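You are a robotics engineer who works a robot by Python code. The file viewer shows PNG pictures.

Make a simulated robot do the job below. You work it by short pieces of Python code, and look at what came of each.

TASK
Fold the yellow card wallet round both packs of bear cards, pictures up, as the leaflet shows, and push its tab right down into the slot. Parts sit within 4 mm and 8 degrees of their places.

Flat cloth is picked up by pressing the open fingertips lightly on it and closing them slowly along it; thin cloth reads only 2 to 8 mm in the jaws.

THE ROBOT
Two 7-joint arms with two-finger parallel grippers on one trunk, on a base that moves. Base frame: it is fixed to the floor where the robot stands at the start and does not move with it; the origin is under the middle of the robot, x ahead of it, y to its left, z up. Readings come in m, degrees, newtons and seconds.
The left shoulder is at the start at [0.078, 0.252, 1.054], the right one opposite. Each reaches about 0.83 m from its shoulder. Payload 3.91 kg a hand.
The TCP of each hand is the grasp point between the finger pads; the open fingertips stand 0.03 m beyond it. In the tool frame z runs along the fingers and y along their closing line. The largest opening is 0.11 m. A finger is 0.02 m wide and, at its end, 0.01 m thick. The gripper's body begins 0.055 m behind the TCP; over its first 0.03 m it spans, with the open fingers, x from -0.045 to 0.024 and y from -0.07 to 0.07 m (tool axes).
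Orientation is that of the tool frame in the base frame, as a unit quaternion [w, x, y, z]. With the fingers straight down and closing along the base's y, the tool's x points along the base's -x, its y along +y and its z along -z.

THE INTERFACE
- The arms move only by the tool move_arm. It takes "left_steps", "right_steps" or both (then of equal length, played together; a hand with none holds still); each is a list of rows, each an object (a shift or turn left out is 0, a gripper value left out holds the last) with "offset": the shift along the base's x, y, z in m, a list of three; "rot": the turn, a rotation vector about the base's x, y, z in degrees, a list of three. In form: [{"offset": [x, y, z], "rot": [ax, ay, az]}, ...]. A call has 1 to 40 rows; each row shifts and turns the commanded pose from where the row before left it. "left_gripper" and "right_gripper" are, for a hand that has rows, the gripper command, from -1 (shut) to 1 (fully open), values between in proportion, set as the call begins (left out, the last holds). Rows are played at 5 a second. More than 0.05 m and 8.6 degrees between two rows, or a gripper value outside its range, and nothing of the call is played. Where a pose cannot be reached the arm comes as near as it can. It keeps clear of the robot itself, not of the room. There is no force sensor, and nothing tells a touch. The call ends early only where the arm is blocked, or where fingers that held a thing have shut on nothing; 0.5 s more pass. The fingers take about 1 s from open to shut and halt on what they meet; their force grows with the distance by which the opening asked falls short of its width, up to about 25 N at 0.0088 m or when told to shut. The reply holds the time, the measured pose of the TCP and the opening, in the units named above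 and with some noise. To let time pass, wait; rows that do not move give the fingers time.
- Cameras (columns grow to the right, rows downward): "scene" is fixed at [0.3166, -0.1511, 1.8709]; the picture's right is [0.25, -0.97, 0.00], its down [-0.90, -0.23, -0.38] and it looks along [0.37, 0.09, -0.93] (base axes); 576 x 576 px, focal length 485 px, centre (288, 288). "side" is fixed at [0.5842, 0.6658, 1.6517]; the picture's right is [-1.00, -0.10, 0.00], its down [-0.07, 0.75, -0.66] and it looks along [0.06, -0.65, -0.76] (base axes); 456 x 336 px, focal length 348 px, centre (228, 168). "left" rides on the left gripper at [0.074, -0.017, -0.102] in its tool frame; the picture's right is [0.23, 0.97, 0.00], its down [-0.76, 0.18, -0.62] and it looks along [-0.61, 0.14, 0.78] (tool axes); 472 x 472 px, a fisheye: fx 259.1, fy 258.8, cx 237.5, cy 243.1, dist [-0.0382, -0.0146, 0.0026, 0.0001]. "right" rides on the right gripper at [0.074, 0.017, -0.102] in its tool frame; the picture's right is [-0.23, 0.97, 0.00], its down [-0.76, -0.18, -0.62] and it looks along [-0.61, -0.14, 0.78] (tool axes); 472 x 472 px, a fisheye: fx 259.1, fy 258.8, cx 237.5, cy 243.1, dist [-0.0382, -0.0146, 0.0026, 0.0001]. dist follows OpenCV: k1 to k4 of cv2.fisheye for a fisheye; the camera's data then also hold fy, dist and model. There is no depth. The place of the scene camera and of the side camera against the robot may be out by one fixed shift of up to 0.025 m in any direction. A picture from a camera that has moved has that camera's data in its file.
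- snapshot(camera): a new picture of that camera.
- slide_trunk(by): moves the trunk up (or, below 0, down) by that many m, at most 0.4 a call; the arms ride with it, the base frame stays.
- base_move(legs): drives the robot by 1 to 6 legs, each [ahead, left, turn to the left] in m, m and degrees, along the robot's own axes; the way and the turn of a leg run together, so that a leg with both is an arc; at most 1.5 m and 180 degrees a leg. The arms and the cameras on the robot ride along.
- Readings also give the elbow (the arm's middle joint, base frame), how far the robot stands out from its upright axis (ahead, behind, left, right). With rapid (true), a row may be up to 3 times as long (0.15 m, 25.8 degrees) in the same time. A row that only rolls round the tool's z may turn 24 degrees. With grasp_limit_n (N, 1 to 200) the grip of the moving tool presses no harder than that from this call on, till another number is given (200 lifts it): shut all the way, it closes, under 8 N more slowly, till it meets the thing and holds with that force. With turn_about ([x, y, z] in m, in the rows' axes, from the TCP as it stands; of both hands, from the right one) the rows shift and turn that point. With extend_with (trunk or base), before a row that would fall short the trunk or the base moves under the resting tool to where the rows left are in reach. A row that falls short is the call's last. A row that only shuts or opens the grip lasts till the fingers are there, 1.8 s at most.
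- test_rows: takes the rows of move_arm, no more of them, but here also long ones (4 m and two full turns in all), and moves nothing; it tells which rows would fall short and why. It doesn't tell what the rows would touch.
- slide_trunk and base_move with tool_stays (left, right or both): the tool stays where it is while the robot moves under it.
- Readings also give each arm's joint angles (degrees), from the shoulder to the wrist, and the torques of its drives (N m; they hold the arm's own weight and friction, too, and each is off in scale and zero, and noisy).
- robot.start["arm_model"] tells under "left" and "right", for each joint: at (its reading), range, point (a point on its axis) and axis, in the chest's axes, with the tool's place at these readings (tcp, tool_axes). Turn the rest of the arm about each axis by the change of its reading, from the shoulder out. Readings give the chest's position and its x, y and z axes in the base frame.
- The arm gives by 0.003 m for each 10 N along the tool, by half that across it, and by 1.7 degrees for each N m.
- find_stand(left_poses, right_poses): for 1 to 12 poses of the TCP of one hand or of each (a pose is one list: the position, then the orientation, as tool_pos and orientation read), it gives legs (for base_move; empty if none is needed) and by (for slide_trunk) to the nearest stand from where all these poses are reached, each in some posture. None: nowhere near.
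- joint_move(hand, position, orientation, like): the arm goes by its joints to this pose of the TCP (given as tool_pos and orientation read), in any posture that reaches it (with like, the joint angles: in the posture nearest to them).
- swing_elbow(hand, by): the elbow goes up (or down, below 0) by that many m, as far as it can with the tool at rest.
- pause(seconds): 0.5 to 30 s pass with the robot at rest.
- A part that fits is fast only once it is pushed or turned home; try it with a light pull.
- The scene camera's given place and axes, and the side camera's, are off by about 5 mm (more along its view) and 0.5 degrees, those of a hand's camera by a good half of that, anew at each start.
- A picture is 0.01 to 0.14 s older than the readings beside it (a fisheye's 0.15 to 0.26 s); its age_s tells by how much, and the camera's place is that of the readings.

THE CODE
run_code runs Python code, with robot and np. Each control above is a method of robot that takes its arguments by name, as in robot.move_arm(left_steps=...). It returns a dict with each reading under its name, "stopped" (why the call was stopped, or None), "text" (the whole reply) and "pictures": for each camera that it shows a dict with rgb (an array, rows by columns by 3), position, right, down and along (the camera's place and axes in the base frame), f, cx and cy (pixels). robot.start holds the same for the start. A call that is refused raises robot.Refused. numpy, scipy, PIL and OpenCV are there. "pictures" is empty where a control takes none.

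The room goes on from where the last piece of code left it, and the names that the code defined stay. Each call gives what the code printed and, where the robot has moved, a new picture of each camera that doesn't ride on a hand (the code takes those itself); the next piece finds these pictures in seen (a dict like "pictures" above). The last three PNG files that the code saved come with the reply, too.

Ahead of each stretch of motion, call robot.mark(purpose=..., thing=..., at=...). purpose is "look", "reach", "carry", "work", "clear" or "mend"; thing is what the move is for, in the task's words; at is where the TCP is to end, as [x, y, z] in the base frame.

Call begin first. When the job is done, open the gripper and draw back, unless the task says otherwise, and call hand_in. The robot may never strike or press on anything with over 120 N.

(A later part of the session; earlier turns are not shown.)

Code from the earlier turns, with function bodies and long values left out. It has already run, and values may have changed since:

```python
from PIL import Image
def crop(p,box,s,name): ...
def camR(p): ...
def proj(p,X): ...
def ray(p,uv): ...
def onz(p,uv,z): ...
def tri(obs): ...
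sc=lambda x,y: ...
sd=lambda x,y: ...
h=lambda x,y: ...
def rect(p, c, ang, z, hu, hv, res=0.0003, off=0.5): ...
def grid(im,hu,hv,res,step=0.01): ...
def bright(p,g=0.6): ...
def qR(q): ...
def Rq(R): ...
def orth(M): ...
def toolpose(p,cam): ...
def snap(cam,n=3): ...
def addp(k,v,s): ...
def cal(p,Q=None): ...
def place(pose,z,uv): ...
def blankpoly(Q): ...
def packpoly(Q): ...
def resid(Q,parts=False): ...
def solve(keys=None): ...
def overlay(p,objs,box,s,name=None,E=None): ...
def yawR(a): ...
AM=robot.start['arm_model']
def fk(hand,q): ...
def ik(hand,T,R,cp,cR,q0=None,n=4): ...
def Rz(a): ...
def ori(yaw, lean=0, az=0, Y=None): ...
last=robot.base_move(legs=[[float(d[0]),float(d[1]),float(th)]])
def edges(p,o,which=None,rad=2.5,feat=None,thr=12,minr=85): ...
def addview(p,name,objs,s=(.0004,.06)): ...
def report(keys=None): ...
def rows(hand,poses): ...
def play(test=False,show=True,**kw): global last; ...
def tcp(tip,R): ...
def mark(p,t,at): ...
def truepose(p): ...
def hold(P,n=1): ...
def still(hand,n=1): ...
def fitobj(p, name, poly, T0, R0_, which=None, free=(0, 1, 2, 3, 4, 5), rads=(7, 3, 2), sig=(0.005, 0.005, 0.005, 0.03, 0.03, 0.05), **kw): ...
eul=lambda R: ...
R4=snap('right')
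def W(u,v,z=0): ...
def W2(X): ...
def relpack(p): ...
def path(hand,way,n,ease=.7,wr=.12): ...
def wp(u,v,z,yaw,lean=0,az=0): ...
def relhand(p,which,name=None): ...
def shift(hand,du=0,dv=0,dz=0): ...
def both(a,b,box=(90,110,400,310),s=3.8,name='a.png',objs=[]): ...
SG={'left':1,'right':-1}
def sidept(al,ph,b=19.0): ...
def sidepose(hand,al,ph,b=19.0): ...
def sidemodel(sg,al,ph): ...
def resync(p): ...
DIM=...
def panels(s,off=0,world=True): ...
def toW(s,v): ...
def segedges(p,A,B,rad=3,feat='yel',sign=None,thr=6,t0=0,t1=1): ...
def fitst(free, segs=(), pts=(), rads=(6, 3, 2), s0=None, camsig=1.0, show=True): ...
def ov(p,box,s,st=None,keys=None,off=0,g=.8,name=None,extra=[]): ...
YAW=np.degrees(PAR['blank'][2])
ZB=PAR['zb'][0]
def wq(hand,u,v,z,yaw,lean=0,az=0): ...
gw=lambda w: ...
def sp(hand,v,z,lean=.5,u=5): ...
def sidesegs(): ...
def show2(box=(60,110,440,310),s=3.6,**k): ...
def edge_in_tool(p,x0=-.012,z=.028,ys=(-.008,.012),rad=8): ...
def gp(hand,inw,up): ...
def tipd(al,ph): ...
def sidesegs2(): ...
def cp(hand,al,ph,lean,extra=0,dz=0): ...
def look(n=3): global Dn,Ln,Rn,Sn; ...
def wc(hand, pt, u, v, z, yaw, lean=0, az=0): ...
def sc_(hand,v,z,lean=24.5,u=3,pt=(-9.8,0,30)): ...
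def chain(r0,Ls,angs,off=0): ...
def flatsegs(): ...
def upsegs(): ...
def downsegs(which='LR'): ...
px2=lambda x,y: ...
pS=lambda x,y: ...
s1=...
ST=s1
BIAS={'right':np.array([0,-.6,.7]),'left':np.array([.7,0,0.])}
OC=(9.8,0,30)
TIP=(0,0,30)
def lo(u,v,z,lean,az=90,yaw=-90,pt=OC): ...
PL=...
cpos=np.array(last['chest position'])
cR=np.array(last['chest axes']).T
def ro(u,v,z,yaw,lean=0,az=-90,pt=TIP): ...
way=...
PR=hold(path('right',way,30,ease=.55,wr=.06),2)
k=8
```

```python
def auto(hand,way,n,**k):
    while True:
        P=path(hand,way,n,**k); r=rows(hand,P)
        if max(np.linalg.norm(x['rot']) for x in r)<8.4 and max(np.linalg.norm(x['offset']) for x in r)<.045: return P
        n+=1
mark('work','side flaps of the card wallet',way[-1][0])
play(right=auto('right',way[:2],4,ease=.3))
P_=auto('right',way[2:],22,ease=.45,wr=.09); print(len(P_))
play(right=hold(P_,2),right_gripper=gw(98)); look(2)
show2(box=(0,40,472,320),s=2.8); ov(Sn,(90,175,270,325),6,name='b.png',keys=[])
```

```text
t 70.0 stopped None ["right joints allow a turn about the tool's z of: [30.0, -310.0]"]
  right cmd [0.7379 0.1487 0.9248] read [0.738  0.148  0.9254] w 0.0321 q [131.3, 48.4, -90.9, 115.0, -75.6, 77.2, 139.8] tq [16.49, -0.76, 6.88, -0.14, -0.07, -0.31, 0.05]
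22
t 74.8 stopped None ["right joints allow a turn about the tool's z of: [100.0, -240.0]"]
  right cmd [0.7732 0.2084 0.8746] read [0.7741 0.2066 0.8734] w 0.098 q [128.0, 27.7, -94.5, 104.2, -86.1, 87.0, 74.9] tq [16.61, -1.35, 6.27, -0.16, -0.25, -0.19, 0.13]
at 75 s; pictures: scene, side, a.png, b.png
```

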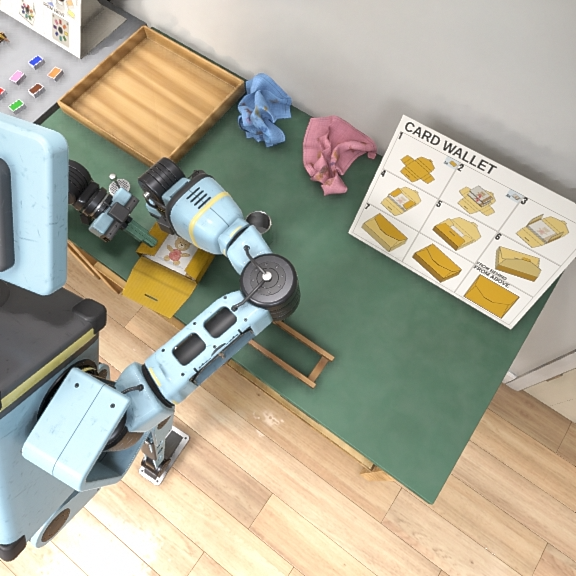

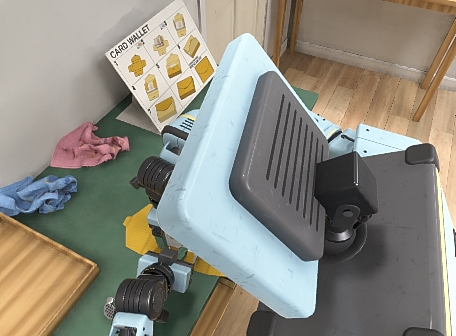

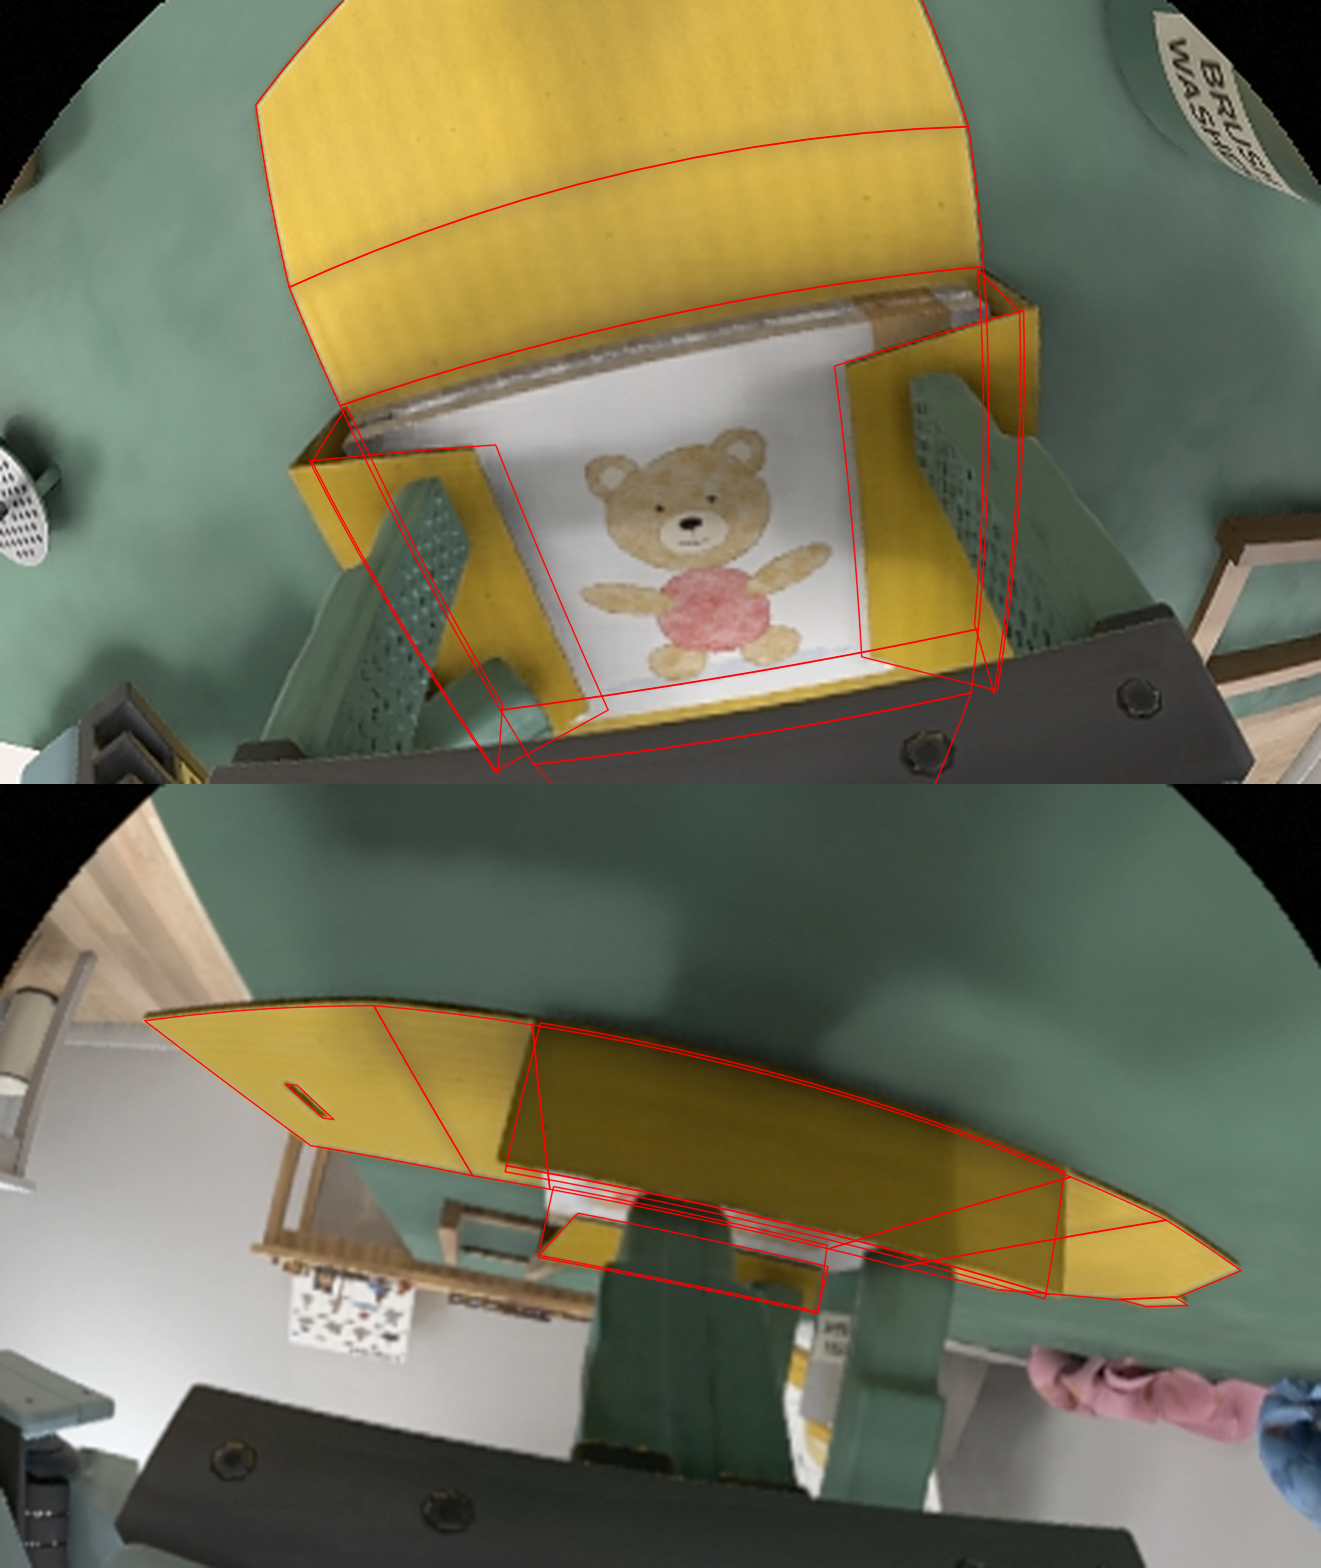

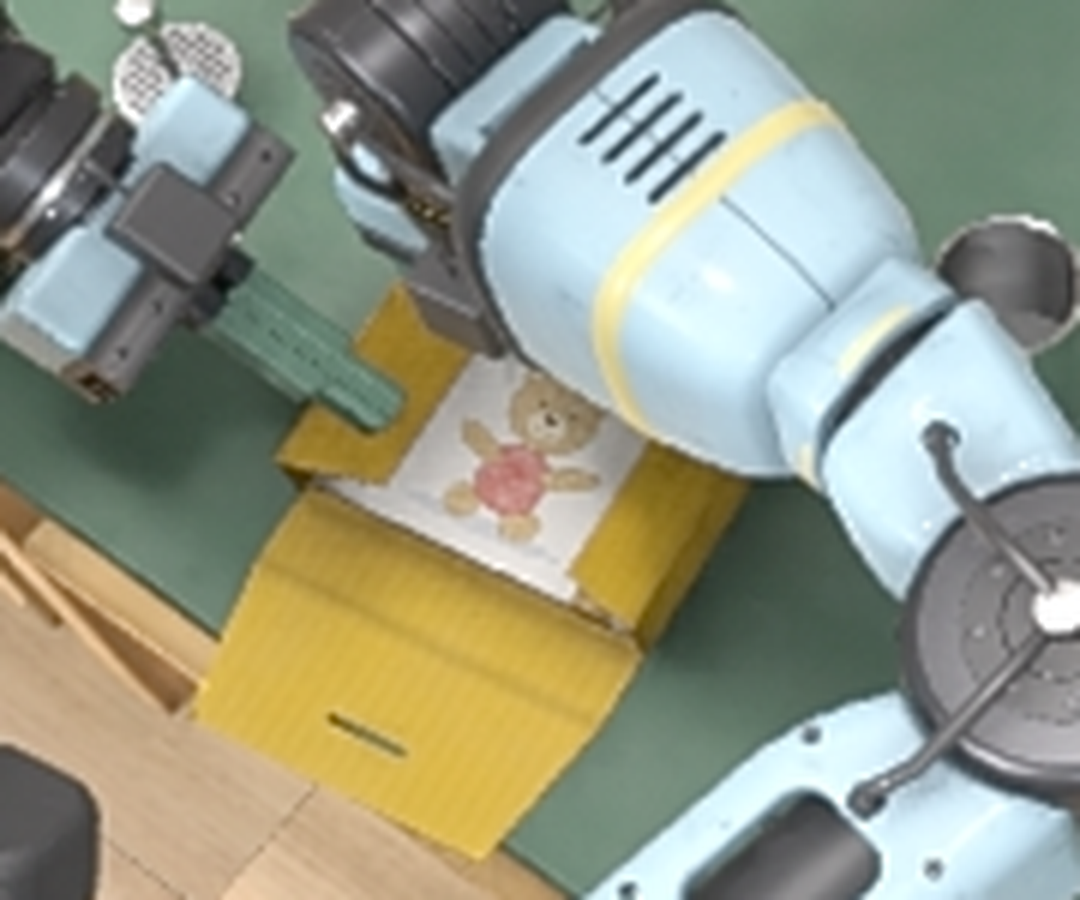

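```python
def topsegs():
    return [(Rn,'lid',0,0),(Rn,'lid',1,0,dict(t1=.4)),(Rn,'lid',4,0,dict(t0=.4)),(Rn,'wB',0,0),(Rn,'wB',2,0),(Rn,'fL',1,2),(Rn,'fR',1,2),(Rn,'fL',2,2,dict(t1=.6)),(Rn,'fR',0,2,dict(t0=.4))]
s=topsegs()+[(Ln,'fF',i,0) for i in(0,1,2)]+[(Ln,'wF',2,0),(Ln,'wB',0,0),(Ln,'lid',0,0),(Ln,'wL',0,2),(Ln,'wL',2,2)]+[(Sn,'fF',i,0) for i in(0,1,2)]+[(Sn,'wF',i,0) for i in(0,2)]
ST=fitst(['du','dv','yaw','aL','pL','aR','pR'],s,rads=(4,2,1.5),s0={**ST,'aL':90,'pL':105,'aR':91,'pR':106})
q=cal(R4); im=rect(q,W(-.129,0)[:2],YAW,ZB,.012,.03,.00005); q2=rect(q,W(.168,0)[:2],YAW,ZB,.015,.03,.00005)
Image.fromarray(np.vstack([grid(im,.012,.03,.00005,.002),grid(q2,.015,.03,.00005,.002)])).save('a.png')
print('camera',W2(q['position']))
print('table edge',[np.round(W2(onz(q,(x/3.2,y/3.2),ZB-.004))*1000) for x,y in[(98,230),(143,490)]])
way=[lo(-24,60,42,50),lo(-70,85,48,46),lo(-132,102,22,42),lo(-150,100,-8,40),lo(-148,88,-30,40),lo(-146,73,-32,40),lo(-145,72,-18,40),lo(-141,72,0,40),lo(-123.5,70,27.5,41)]
PL=auto('left',way,20,ease=.5,wr=.05); play(test=True,left=PL)
```

```text
du=-0.2(0.7) dv=-4.0(0.6) yaw=0.5(0.1) aL=84.9(0.5) pL=111.0(1.5) aR=89.9(0.4) pR=108.8(1.2) | n 22 rms 0.45
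   right shift [ 0.2  0.1 -1. ] tip in wallet [32.1 -1.2 22.9] bias [-0.2 -1.2  0.7]
   left shift [-0.6  0.2 -0.7] tip in wallet [-20.4  49.3  30.5] bias [-0.   0.7 -0.7]
   scene shift [ 0.3 -0.4  0.1]
camera [0.0157 0.0742 0.1338]
table edge [array([-109.,  137.,   -4.]), array([-120.,   74.,   -4.])]
left_steps 20 max 0.02186328784574568 1.2099251577722694
every row is in reach
at 75 s; pictures: scene, side, a.png
```

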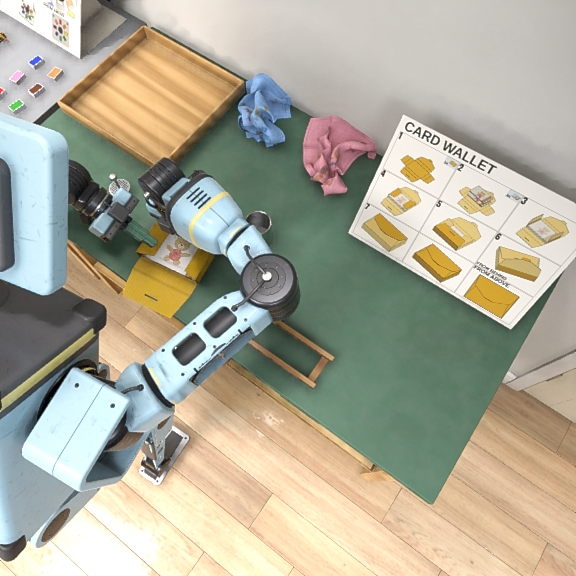

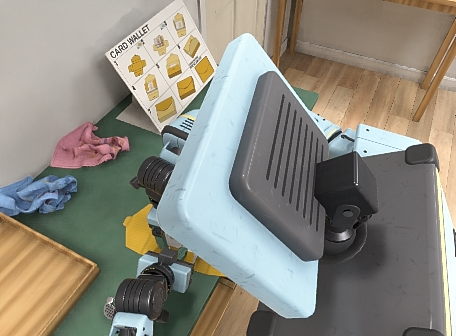

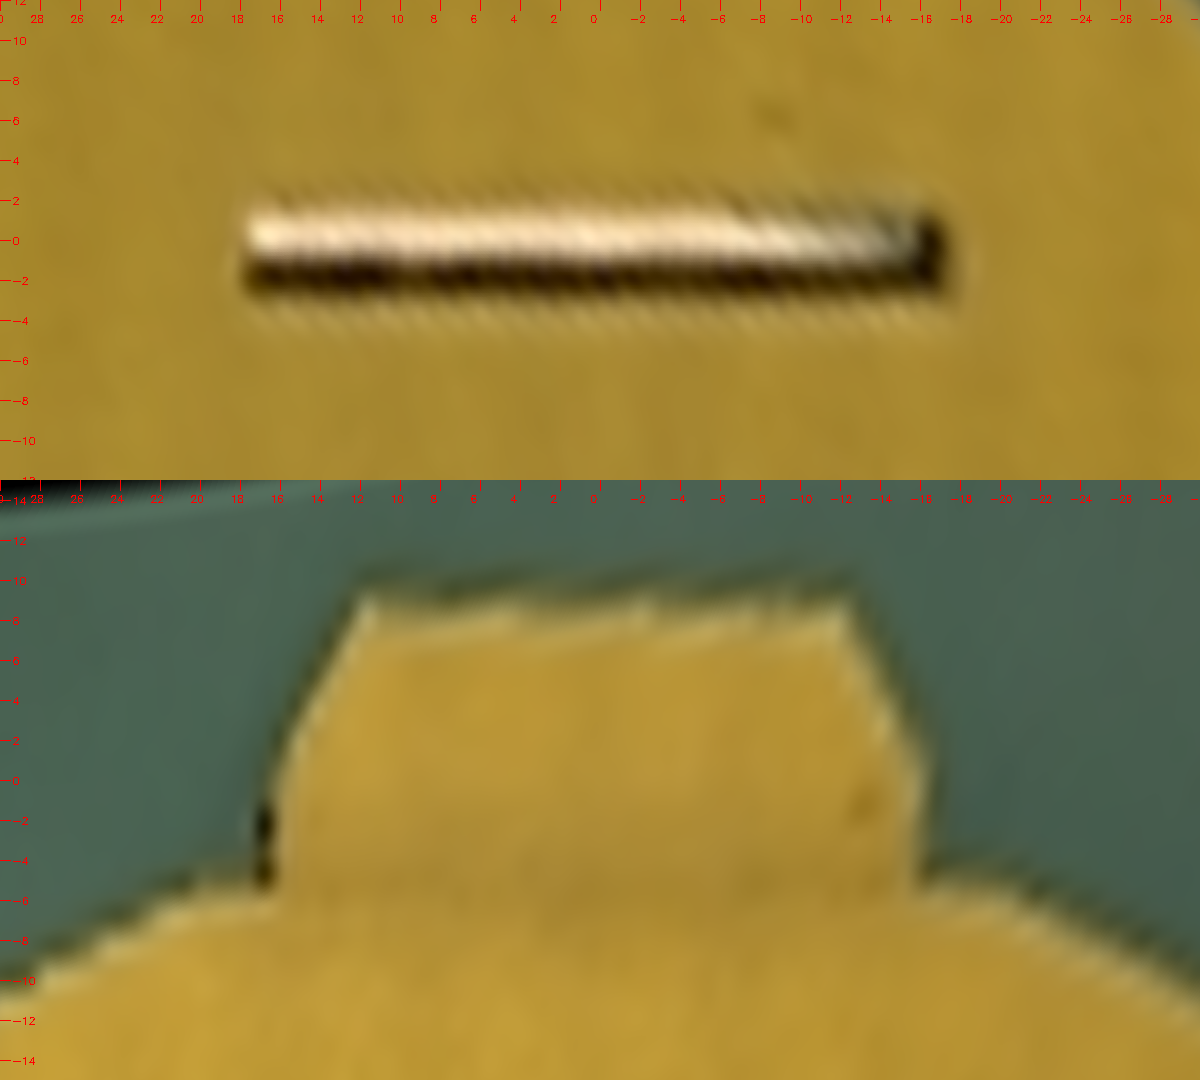

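```python
DIM.update(bu=57.2,fw=30.4,ff=65.7,sl=41.9,bw=32.6,ll=72.6,tl=14.2,lc=46.5)
PR=path('right',[shift('right',0,.8,-.9)],3); PR=hold(PR,len(PL)-3)
mark('work','slot flap of the card wallet',PL[-1][0])
play(left=PL,right=PR); look(1)
ST.update(aF=43,pF=4)
show2(box=(0,40,472,320),s=2.8); ov(Sn,(90,175,270,325),6,name='b.png')
```

```text
t 79.2 stopped None ["left joints allow a turn about the tool's z of: [330.0, -180.0]", "right joints allow a turn about the tool's z of: [100.0, -240.0]"]
  left cmd [0.6373 0.3214 0.879 ] read [0.6371 0.3232 0.8774] w 0.0 q [103.0, 34.7, -78.0, 138.3, 70.5, -62.4, 13.2] tq [15.94, 0.46, 7.16, 0.29, -0.78, 0.67, 0.04]
  right cmd [0.7734 0.2091 0.8737] read [0.7726 0.2084 0.8741] w 0.0981 q [128.0, 27.5, -94.6, 104.2, -86.3, 87.0, 74.8] tq [15.79, -0.08, 6.03, 0.57, 0.22, -0.15, 0.18]
at 79 s; pictures: scene, side, a.png, b.png
```

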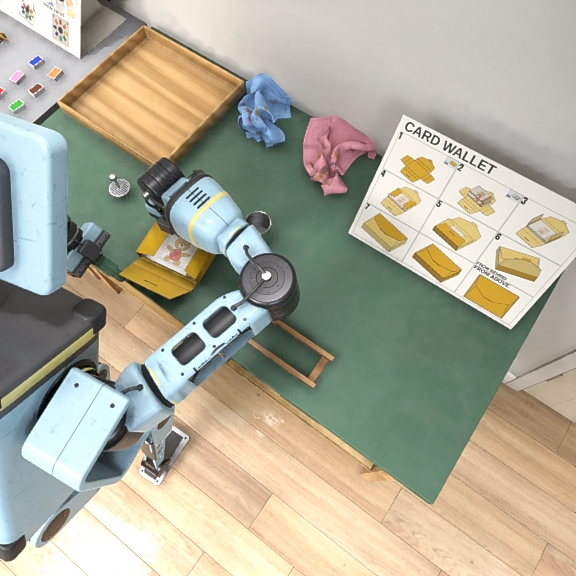

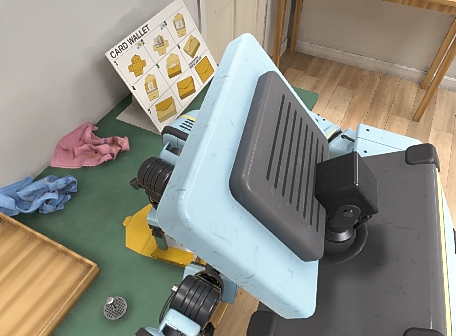

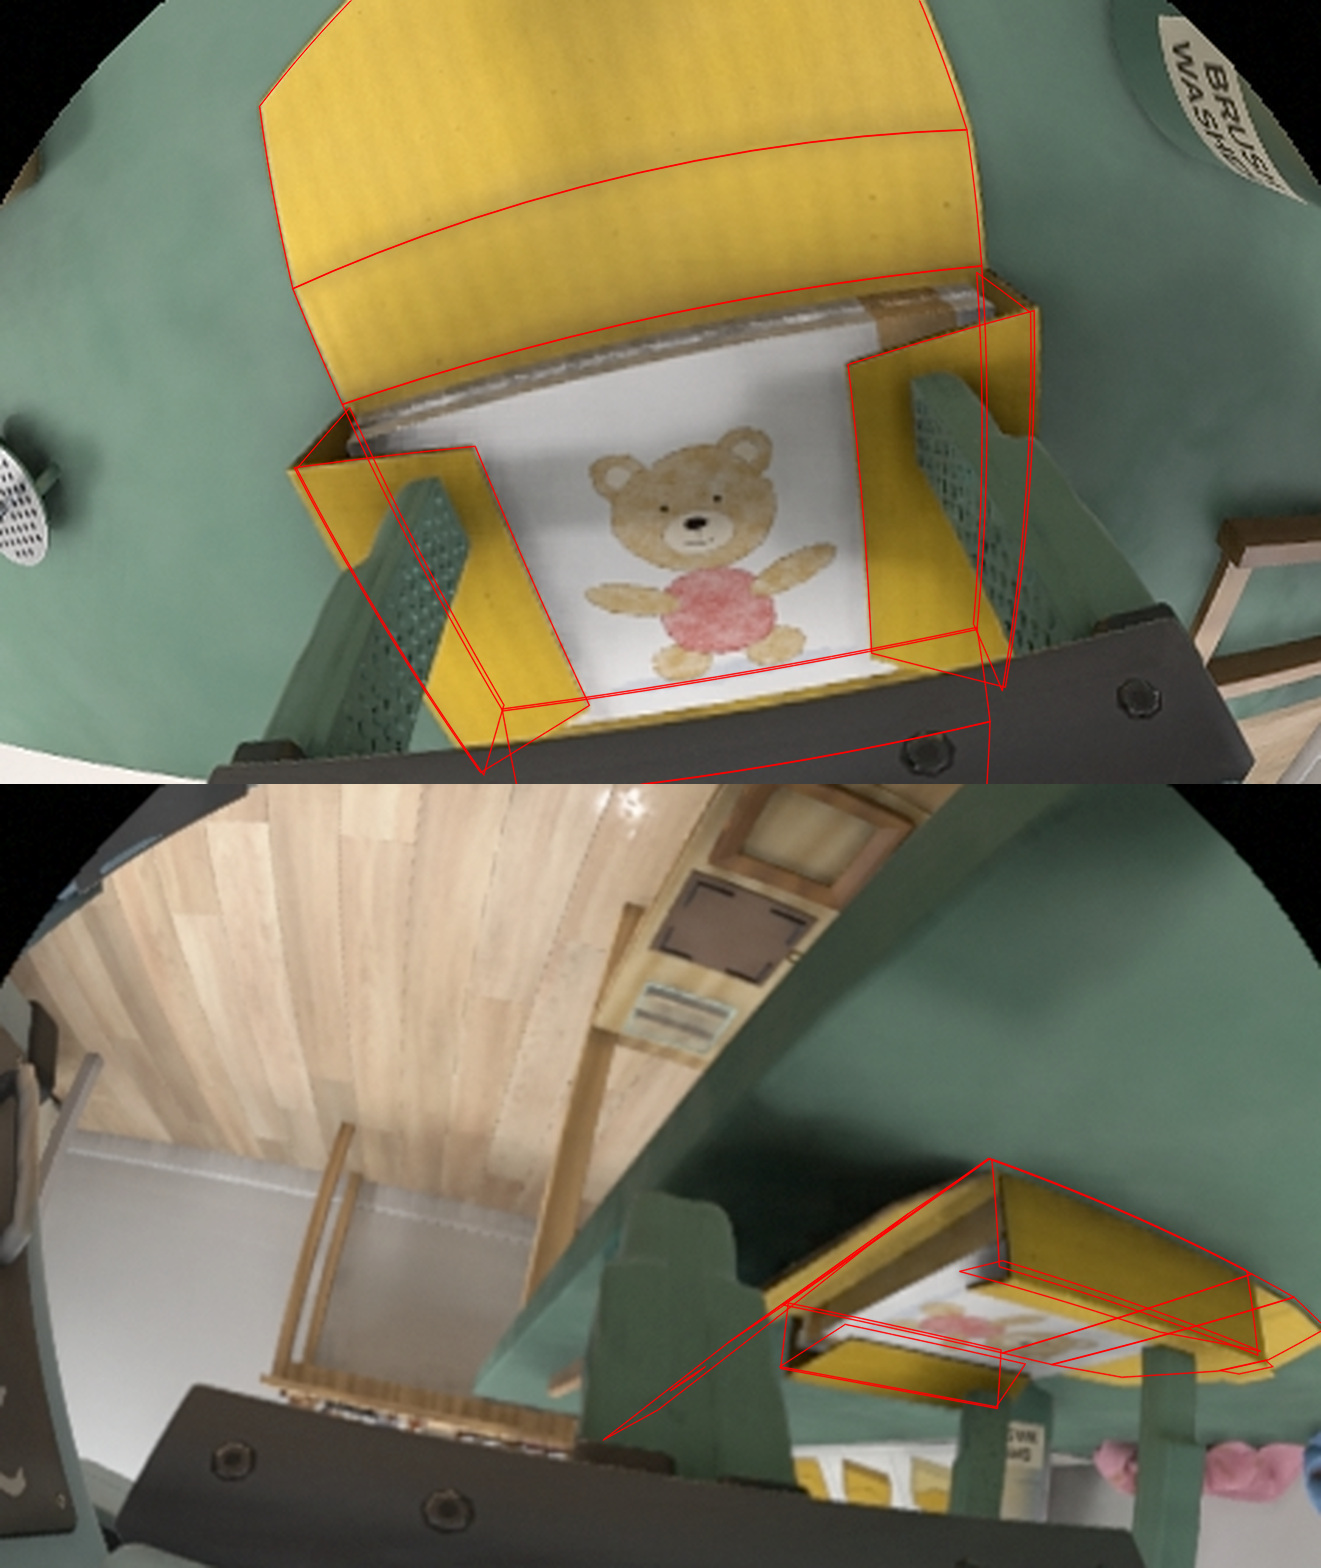

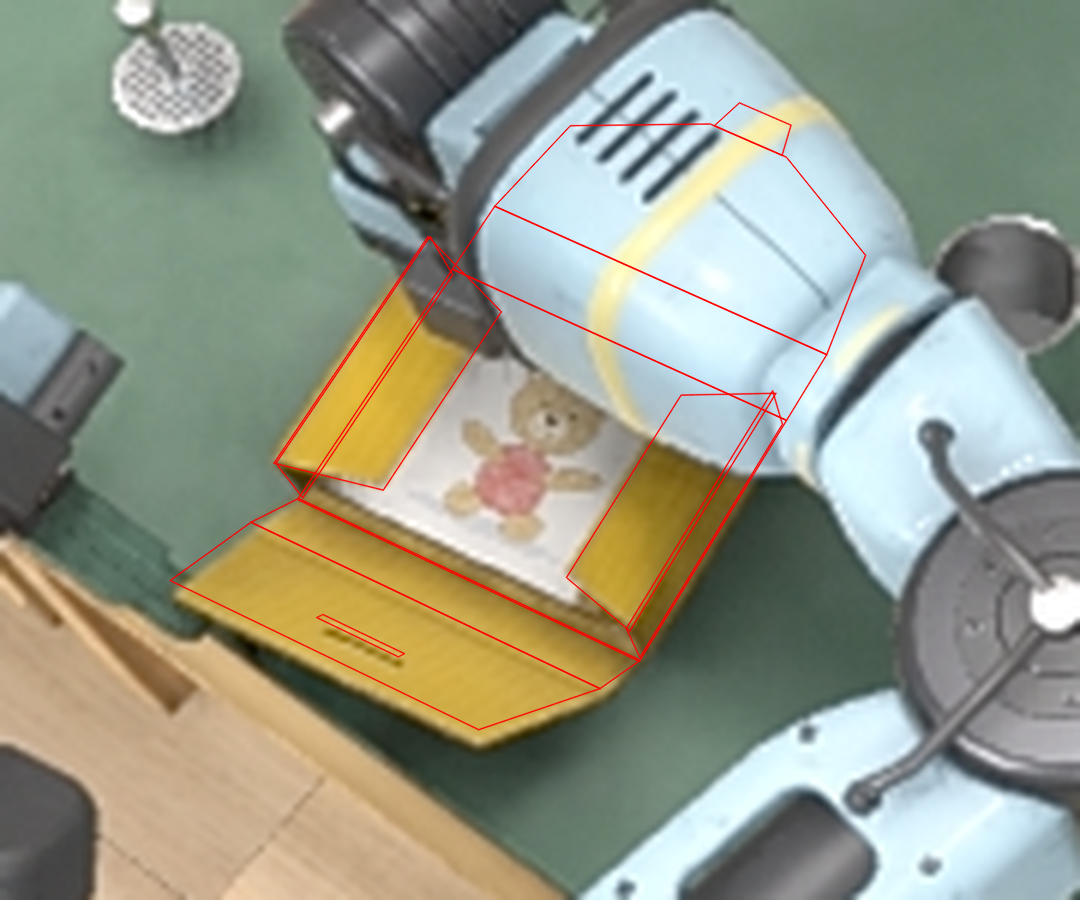

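```python
r=robot.pause(seconds=.5); print(r['left_joint torques'],r['right_joint torques'])
look(2)
s=topsegs()+[(Ln,'wL',1,2),(Ln,'wL',2,2),(Ln,'wL',3,2),(Ln,'wB',0,0),(Ln,'lid',0,0),(Ln,'fR',3,2)]+[(Sn,'fF',i,0) for i in(0,1,2)]+[(Sn,'wF',i,0) for i in(0,2)]+[(Ln,'fF',2,0),(Ln,'wF',2,0)]
ST=fitst(['du','dv','yaw','aL','pL','aR','pR','aF','pF'],s,rads=(4,2,1.5))
Image.fromarray(np.vstack([ov(Rn,(60,90,440,320),3.6),ov(Ln,(182,150,472,310),3.6*380/290,keys=['wF','fF','base'])[:,:1368]])).save('a.png'); ov(Sn,(90,175,270,325),6,name='b.png')
```

```text
[15.56, 0.43, 6.81, 0.35, -0.85, 0.68, 0.06] [16.39, -0.9, 6.33, 0.38, 0.25, -0.13, 0.17]
du=0.6(1.0) dv=-6.0(0.8) yaw=0.7(0.1) aL=82.0(0.5) pL=114.6(1.6) aR=92.9(0.5) pR=105.6(1.3) aF=48.5(1.2) pF=-6.7(1.6) | n 21 rms 0.9
   right shift [0.2 0.6 0.6] tip in wallet [31.9  0.4 22.5] bias [ 0.4 -2.2  1.2]
   left shift [ 1.1  0.  -1. ] tip in wallet [-127.1   66.1   34.1] bias [-2.5  1.   0.2]
   scene shift [-3.2 -0.7 -0.3]
at 80 s; pictures: scene, side, a.png, b.png
```

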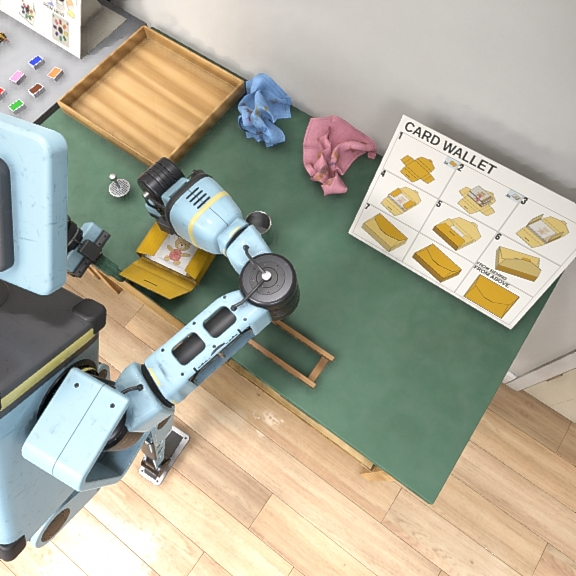

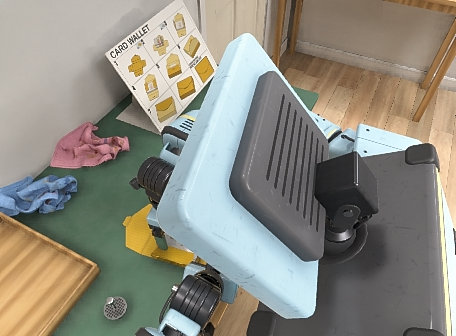

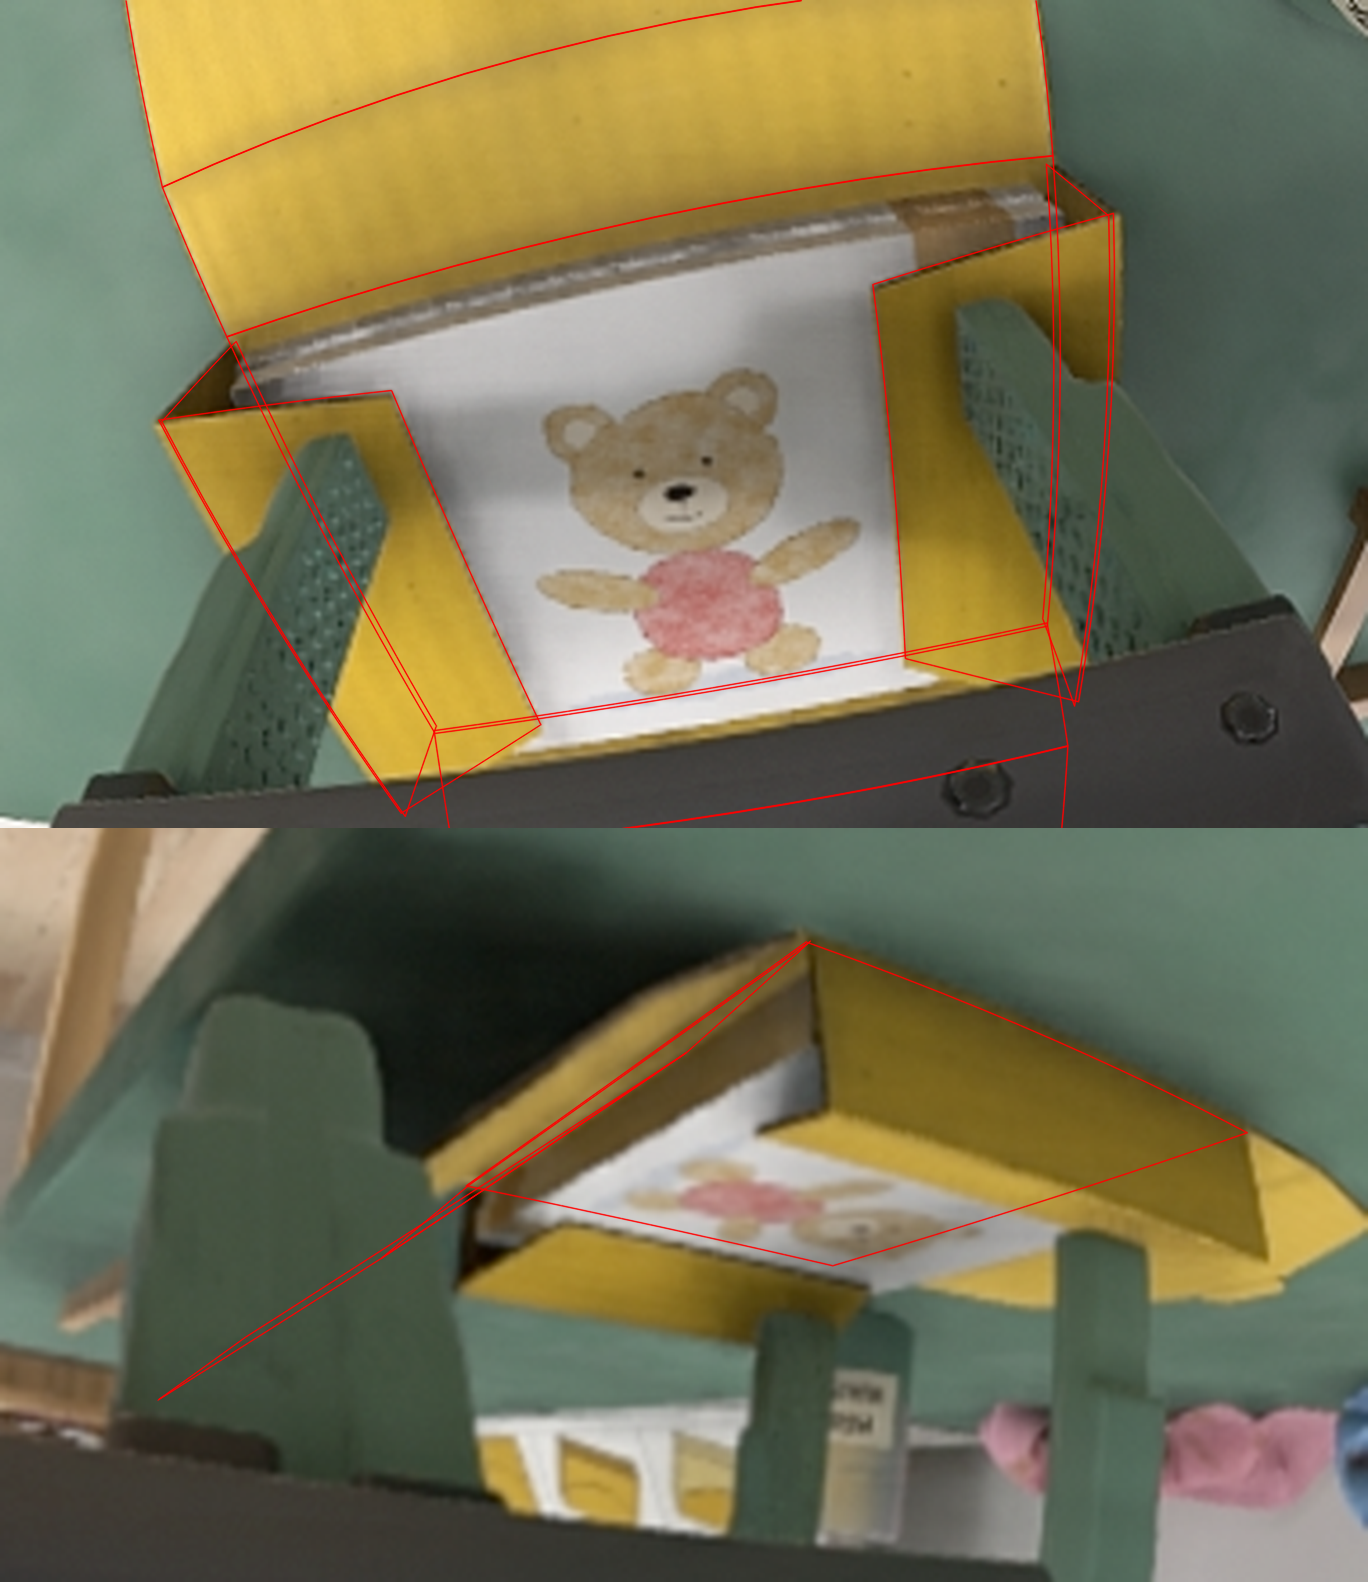

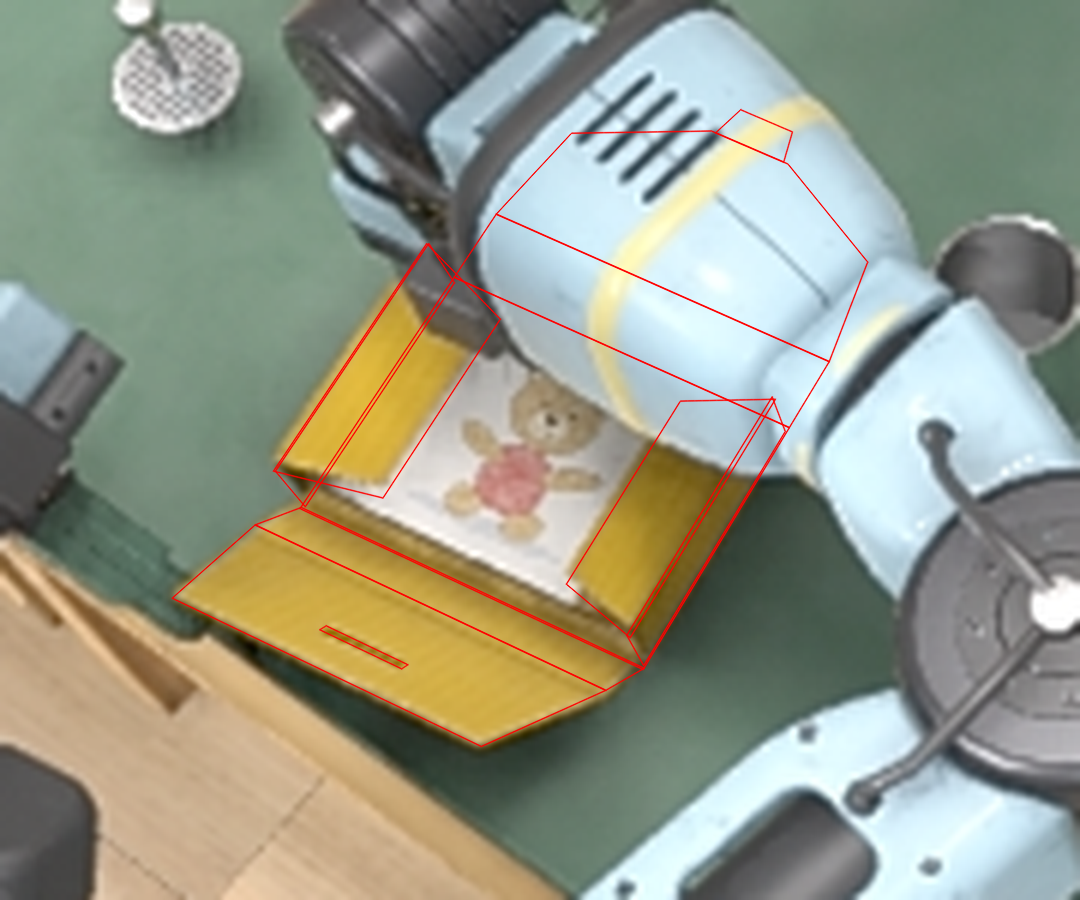

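```python
k_=3.6*380/290
ST=fitst(['du','dv','yaw','aL','pL','aR','pR','aF','pF'],s[:-2],pts=[(Ln,'fF',3,2,(182+632/k_,150+(997-828)/k_))],rads=(4,2,1.5),s0={**ST,'aF':30,'pF':17})
Image.fromarray(ov(Ln,(182,150,472,310),4.7,keys=['wF','fF','base'])).save('a.png')
print(np.round(panels(ST,2,False)['fF'],1))
```

```text
du=-0.3(1.0) dv=-5.1(0.7) yaw=0.8(0.1) aL=81.6(0.5) pL=115.5(1.5) aR=93.1(0.5) pR=105.3(1.3) aF=36.2(1.1) pF=8.6(1.8) | n 20 rms 0.68
   right shift [ 1.  -0.3  0.6] tip in wallet [31.9  0.5 22.5] bias [-0.4 -1.3  1.2]
   left shift [-0.5  0.2 -0.3] tip in wallet [-124.7   65.2   33.4] bias [-0.9  0.8 -0.5]
   scene shift [-0.3  0.1  0.3]
[[ -82.4  -77.2   16.3]
 [-129.   -65.    62.6]
 [-129.    65.    62.6]
 [ -82.4   77.2   16.3]]
at 80 s; pictures: a.png
```

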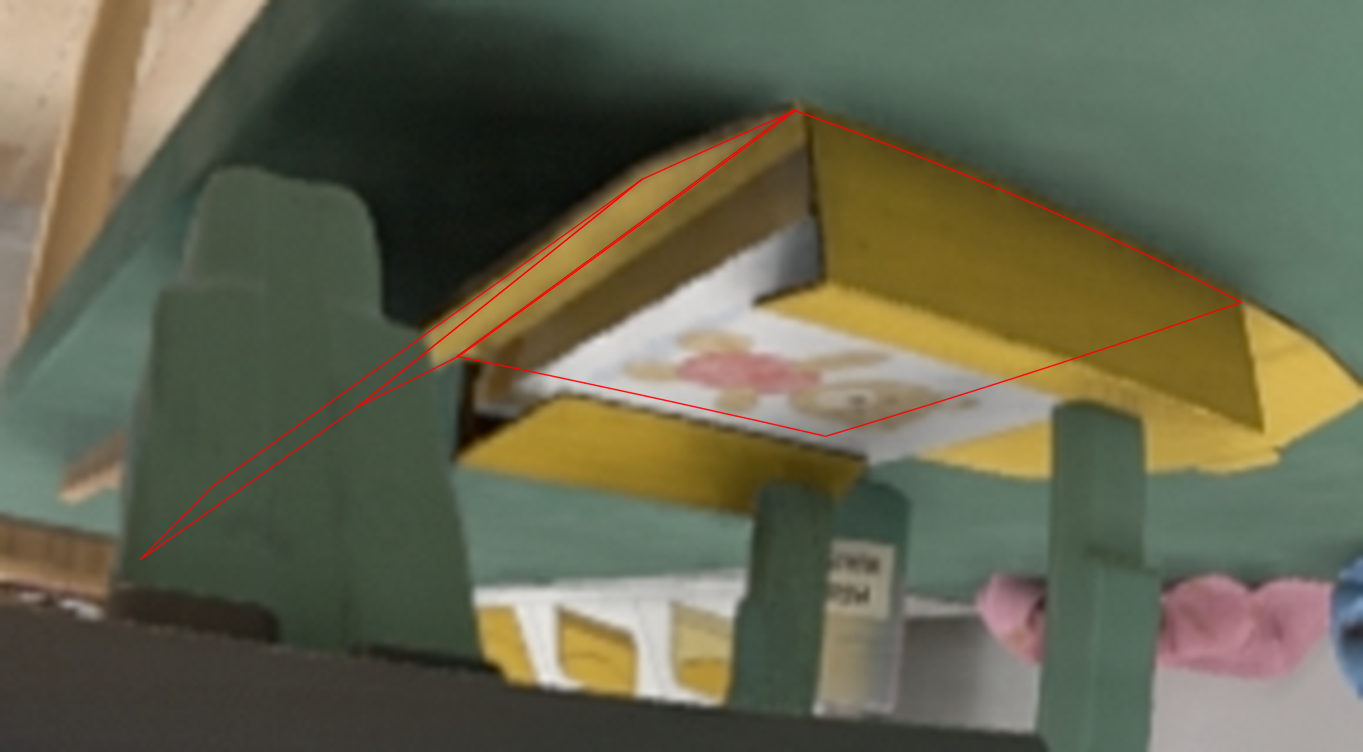

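```python
BIAS['left']=np.array([0,.4,-.3])
way=[lo(-119,74,32.5,41),lo(-110.3,74.3,40,41),lo(-92.6,74.3,49.5,42),lo(-77,73,54,43),lo(-67.5,67,60,44),lo(-56,63,63,45),lo(-38.5,62.5,54.5,45),lo(-28,62,44.2,45),lo(-23.5,62,33.5,45)]
PL=hold(auto('left',way,18,ease=.6,wr=.05),2)
mark('work','slot flap of the card wallet',PL[-1][0])
play(left=PL); look(2)
ST.update(aF=97,pF=78)
show2(box=(0,60,472,340),s=2.9); ov(Sn,(90,175,270,325),6,name='b.png',keys=[])
```

```text
t 83.8 stopped None ["left joints allow a turn about the tool's z of: [160.0, -180.0]"]
  left cmd [0.7337 0.2931 0.8844] read [0.734  0.293  0.8831] w 0.0 q [102.8, 34.2, -74.3, 119.6, 83.1, -56.6, -7.9] tq [16.53, 1.9, 6.77, 1.14, -0.27, 0.21, 0.05]
at 84 s; pictures: scene, side, a.png, b.png
```

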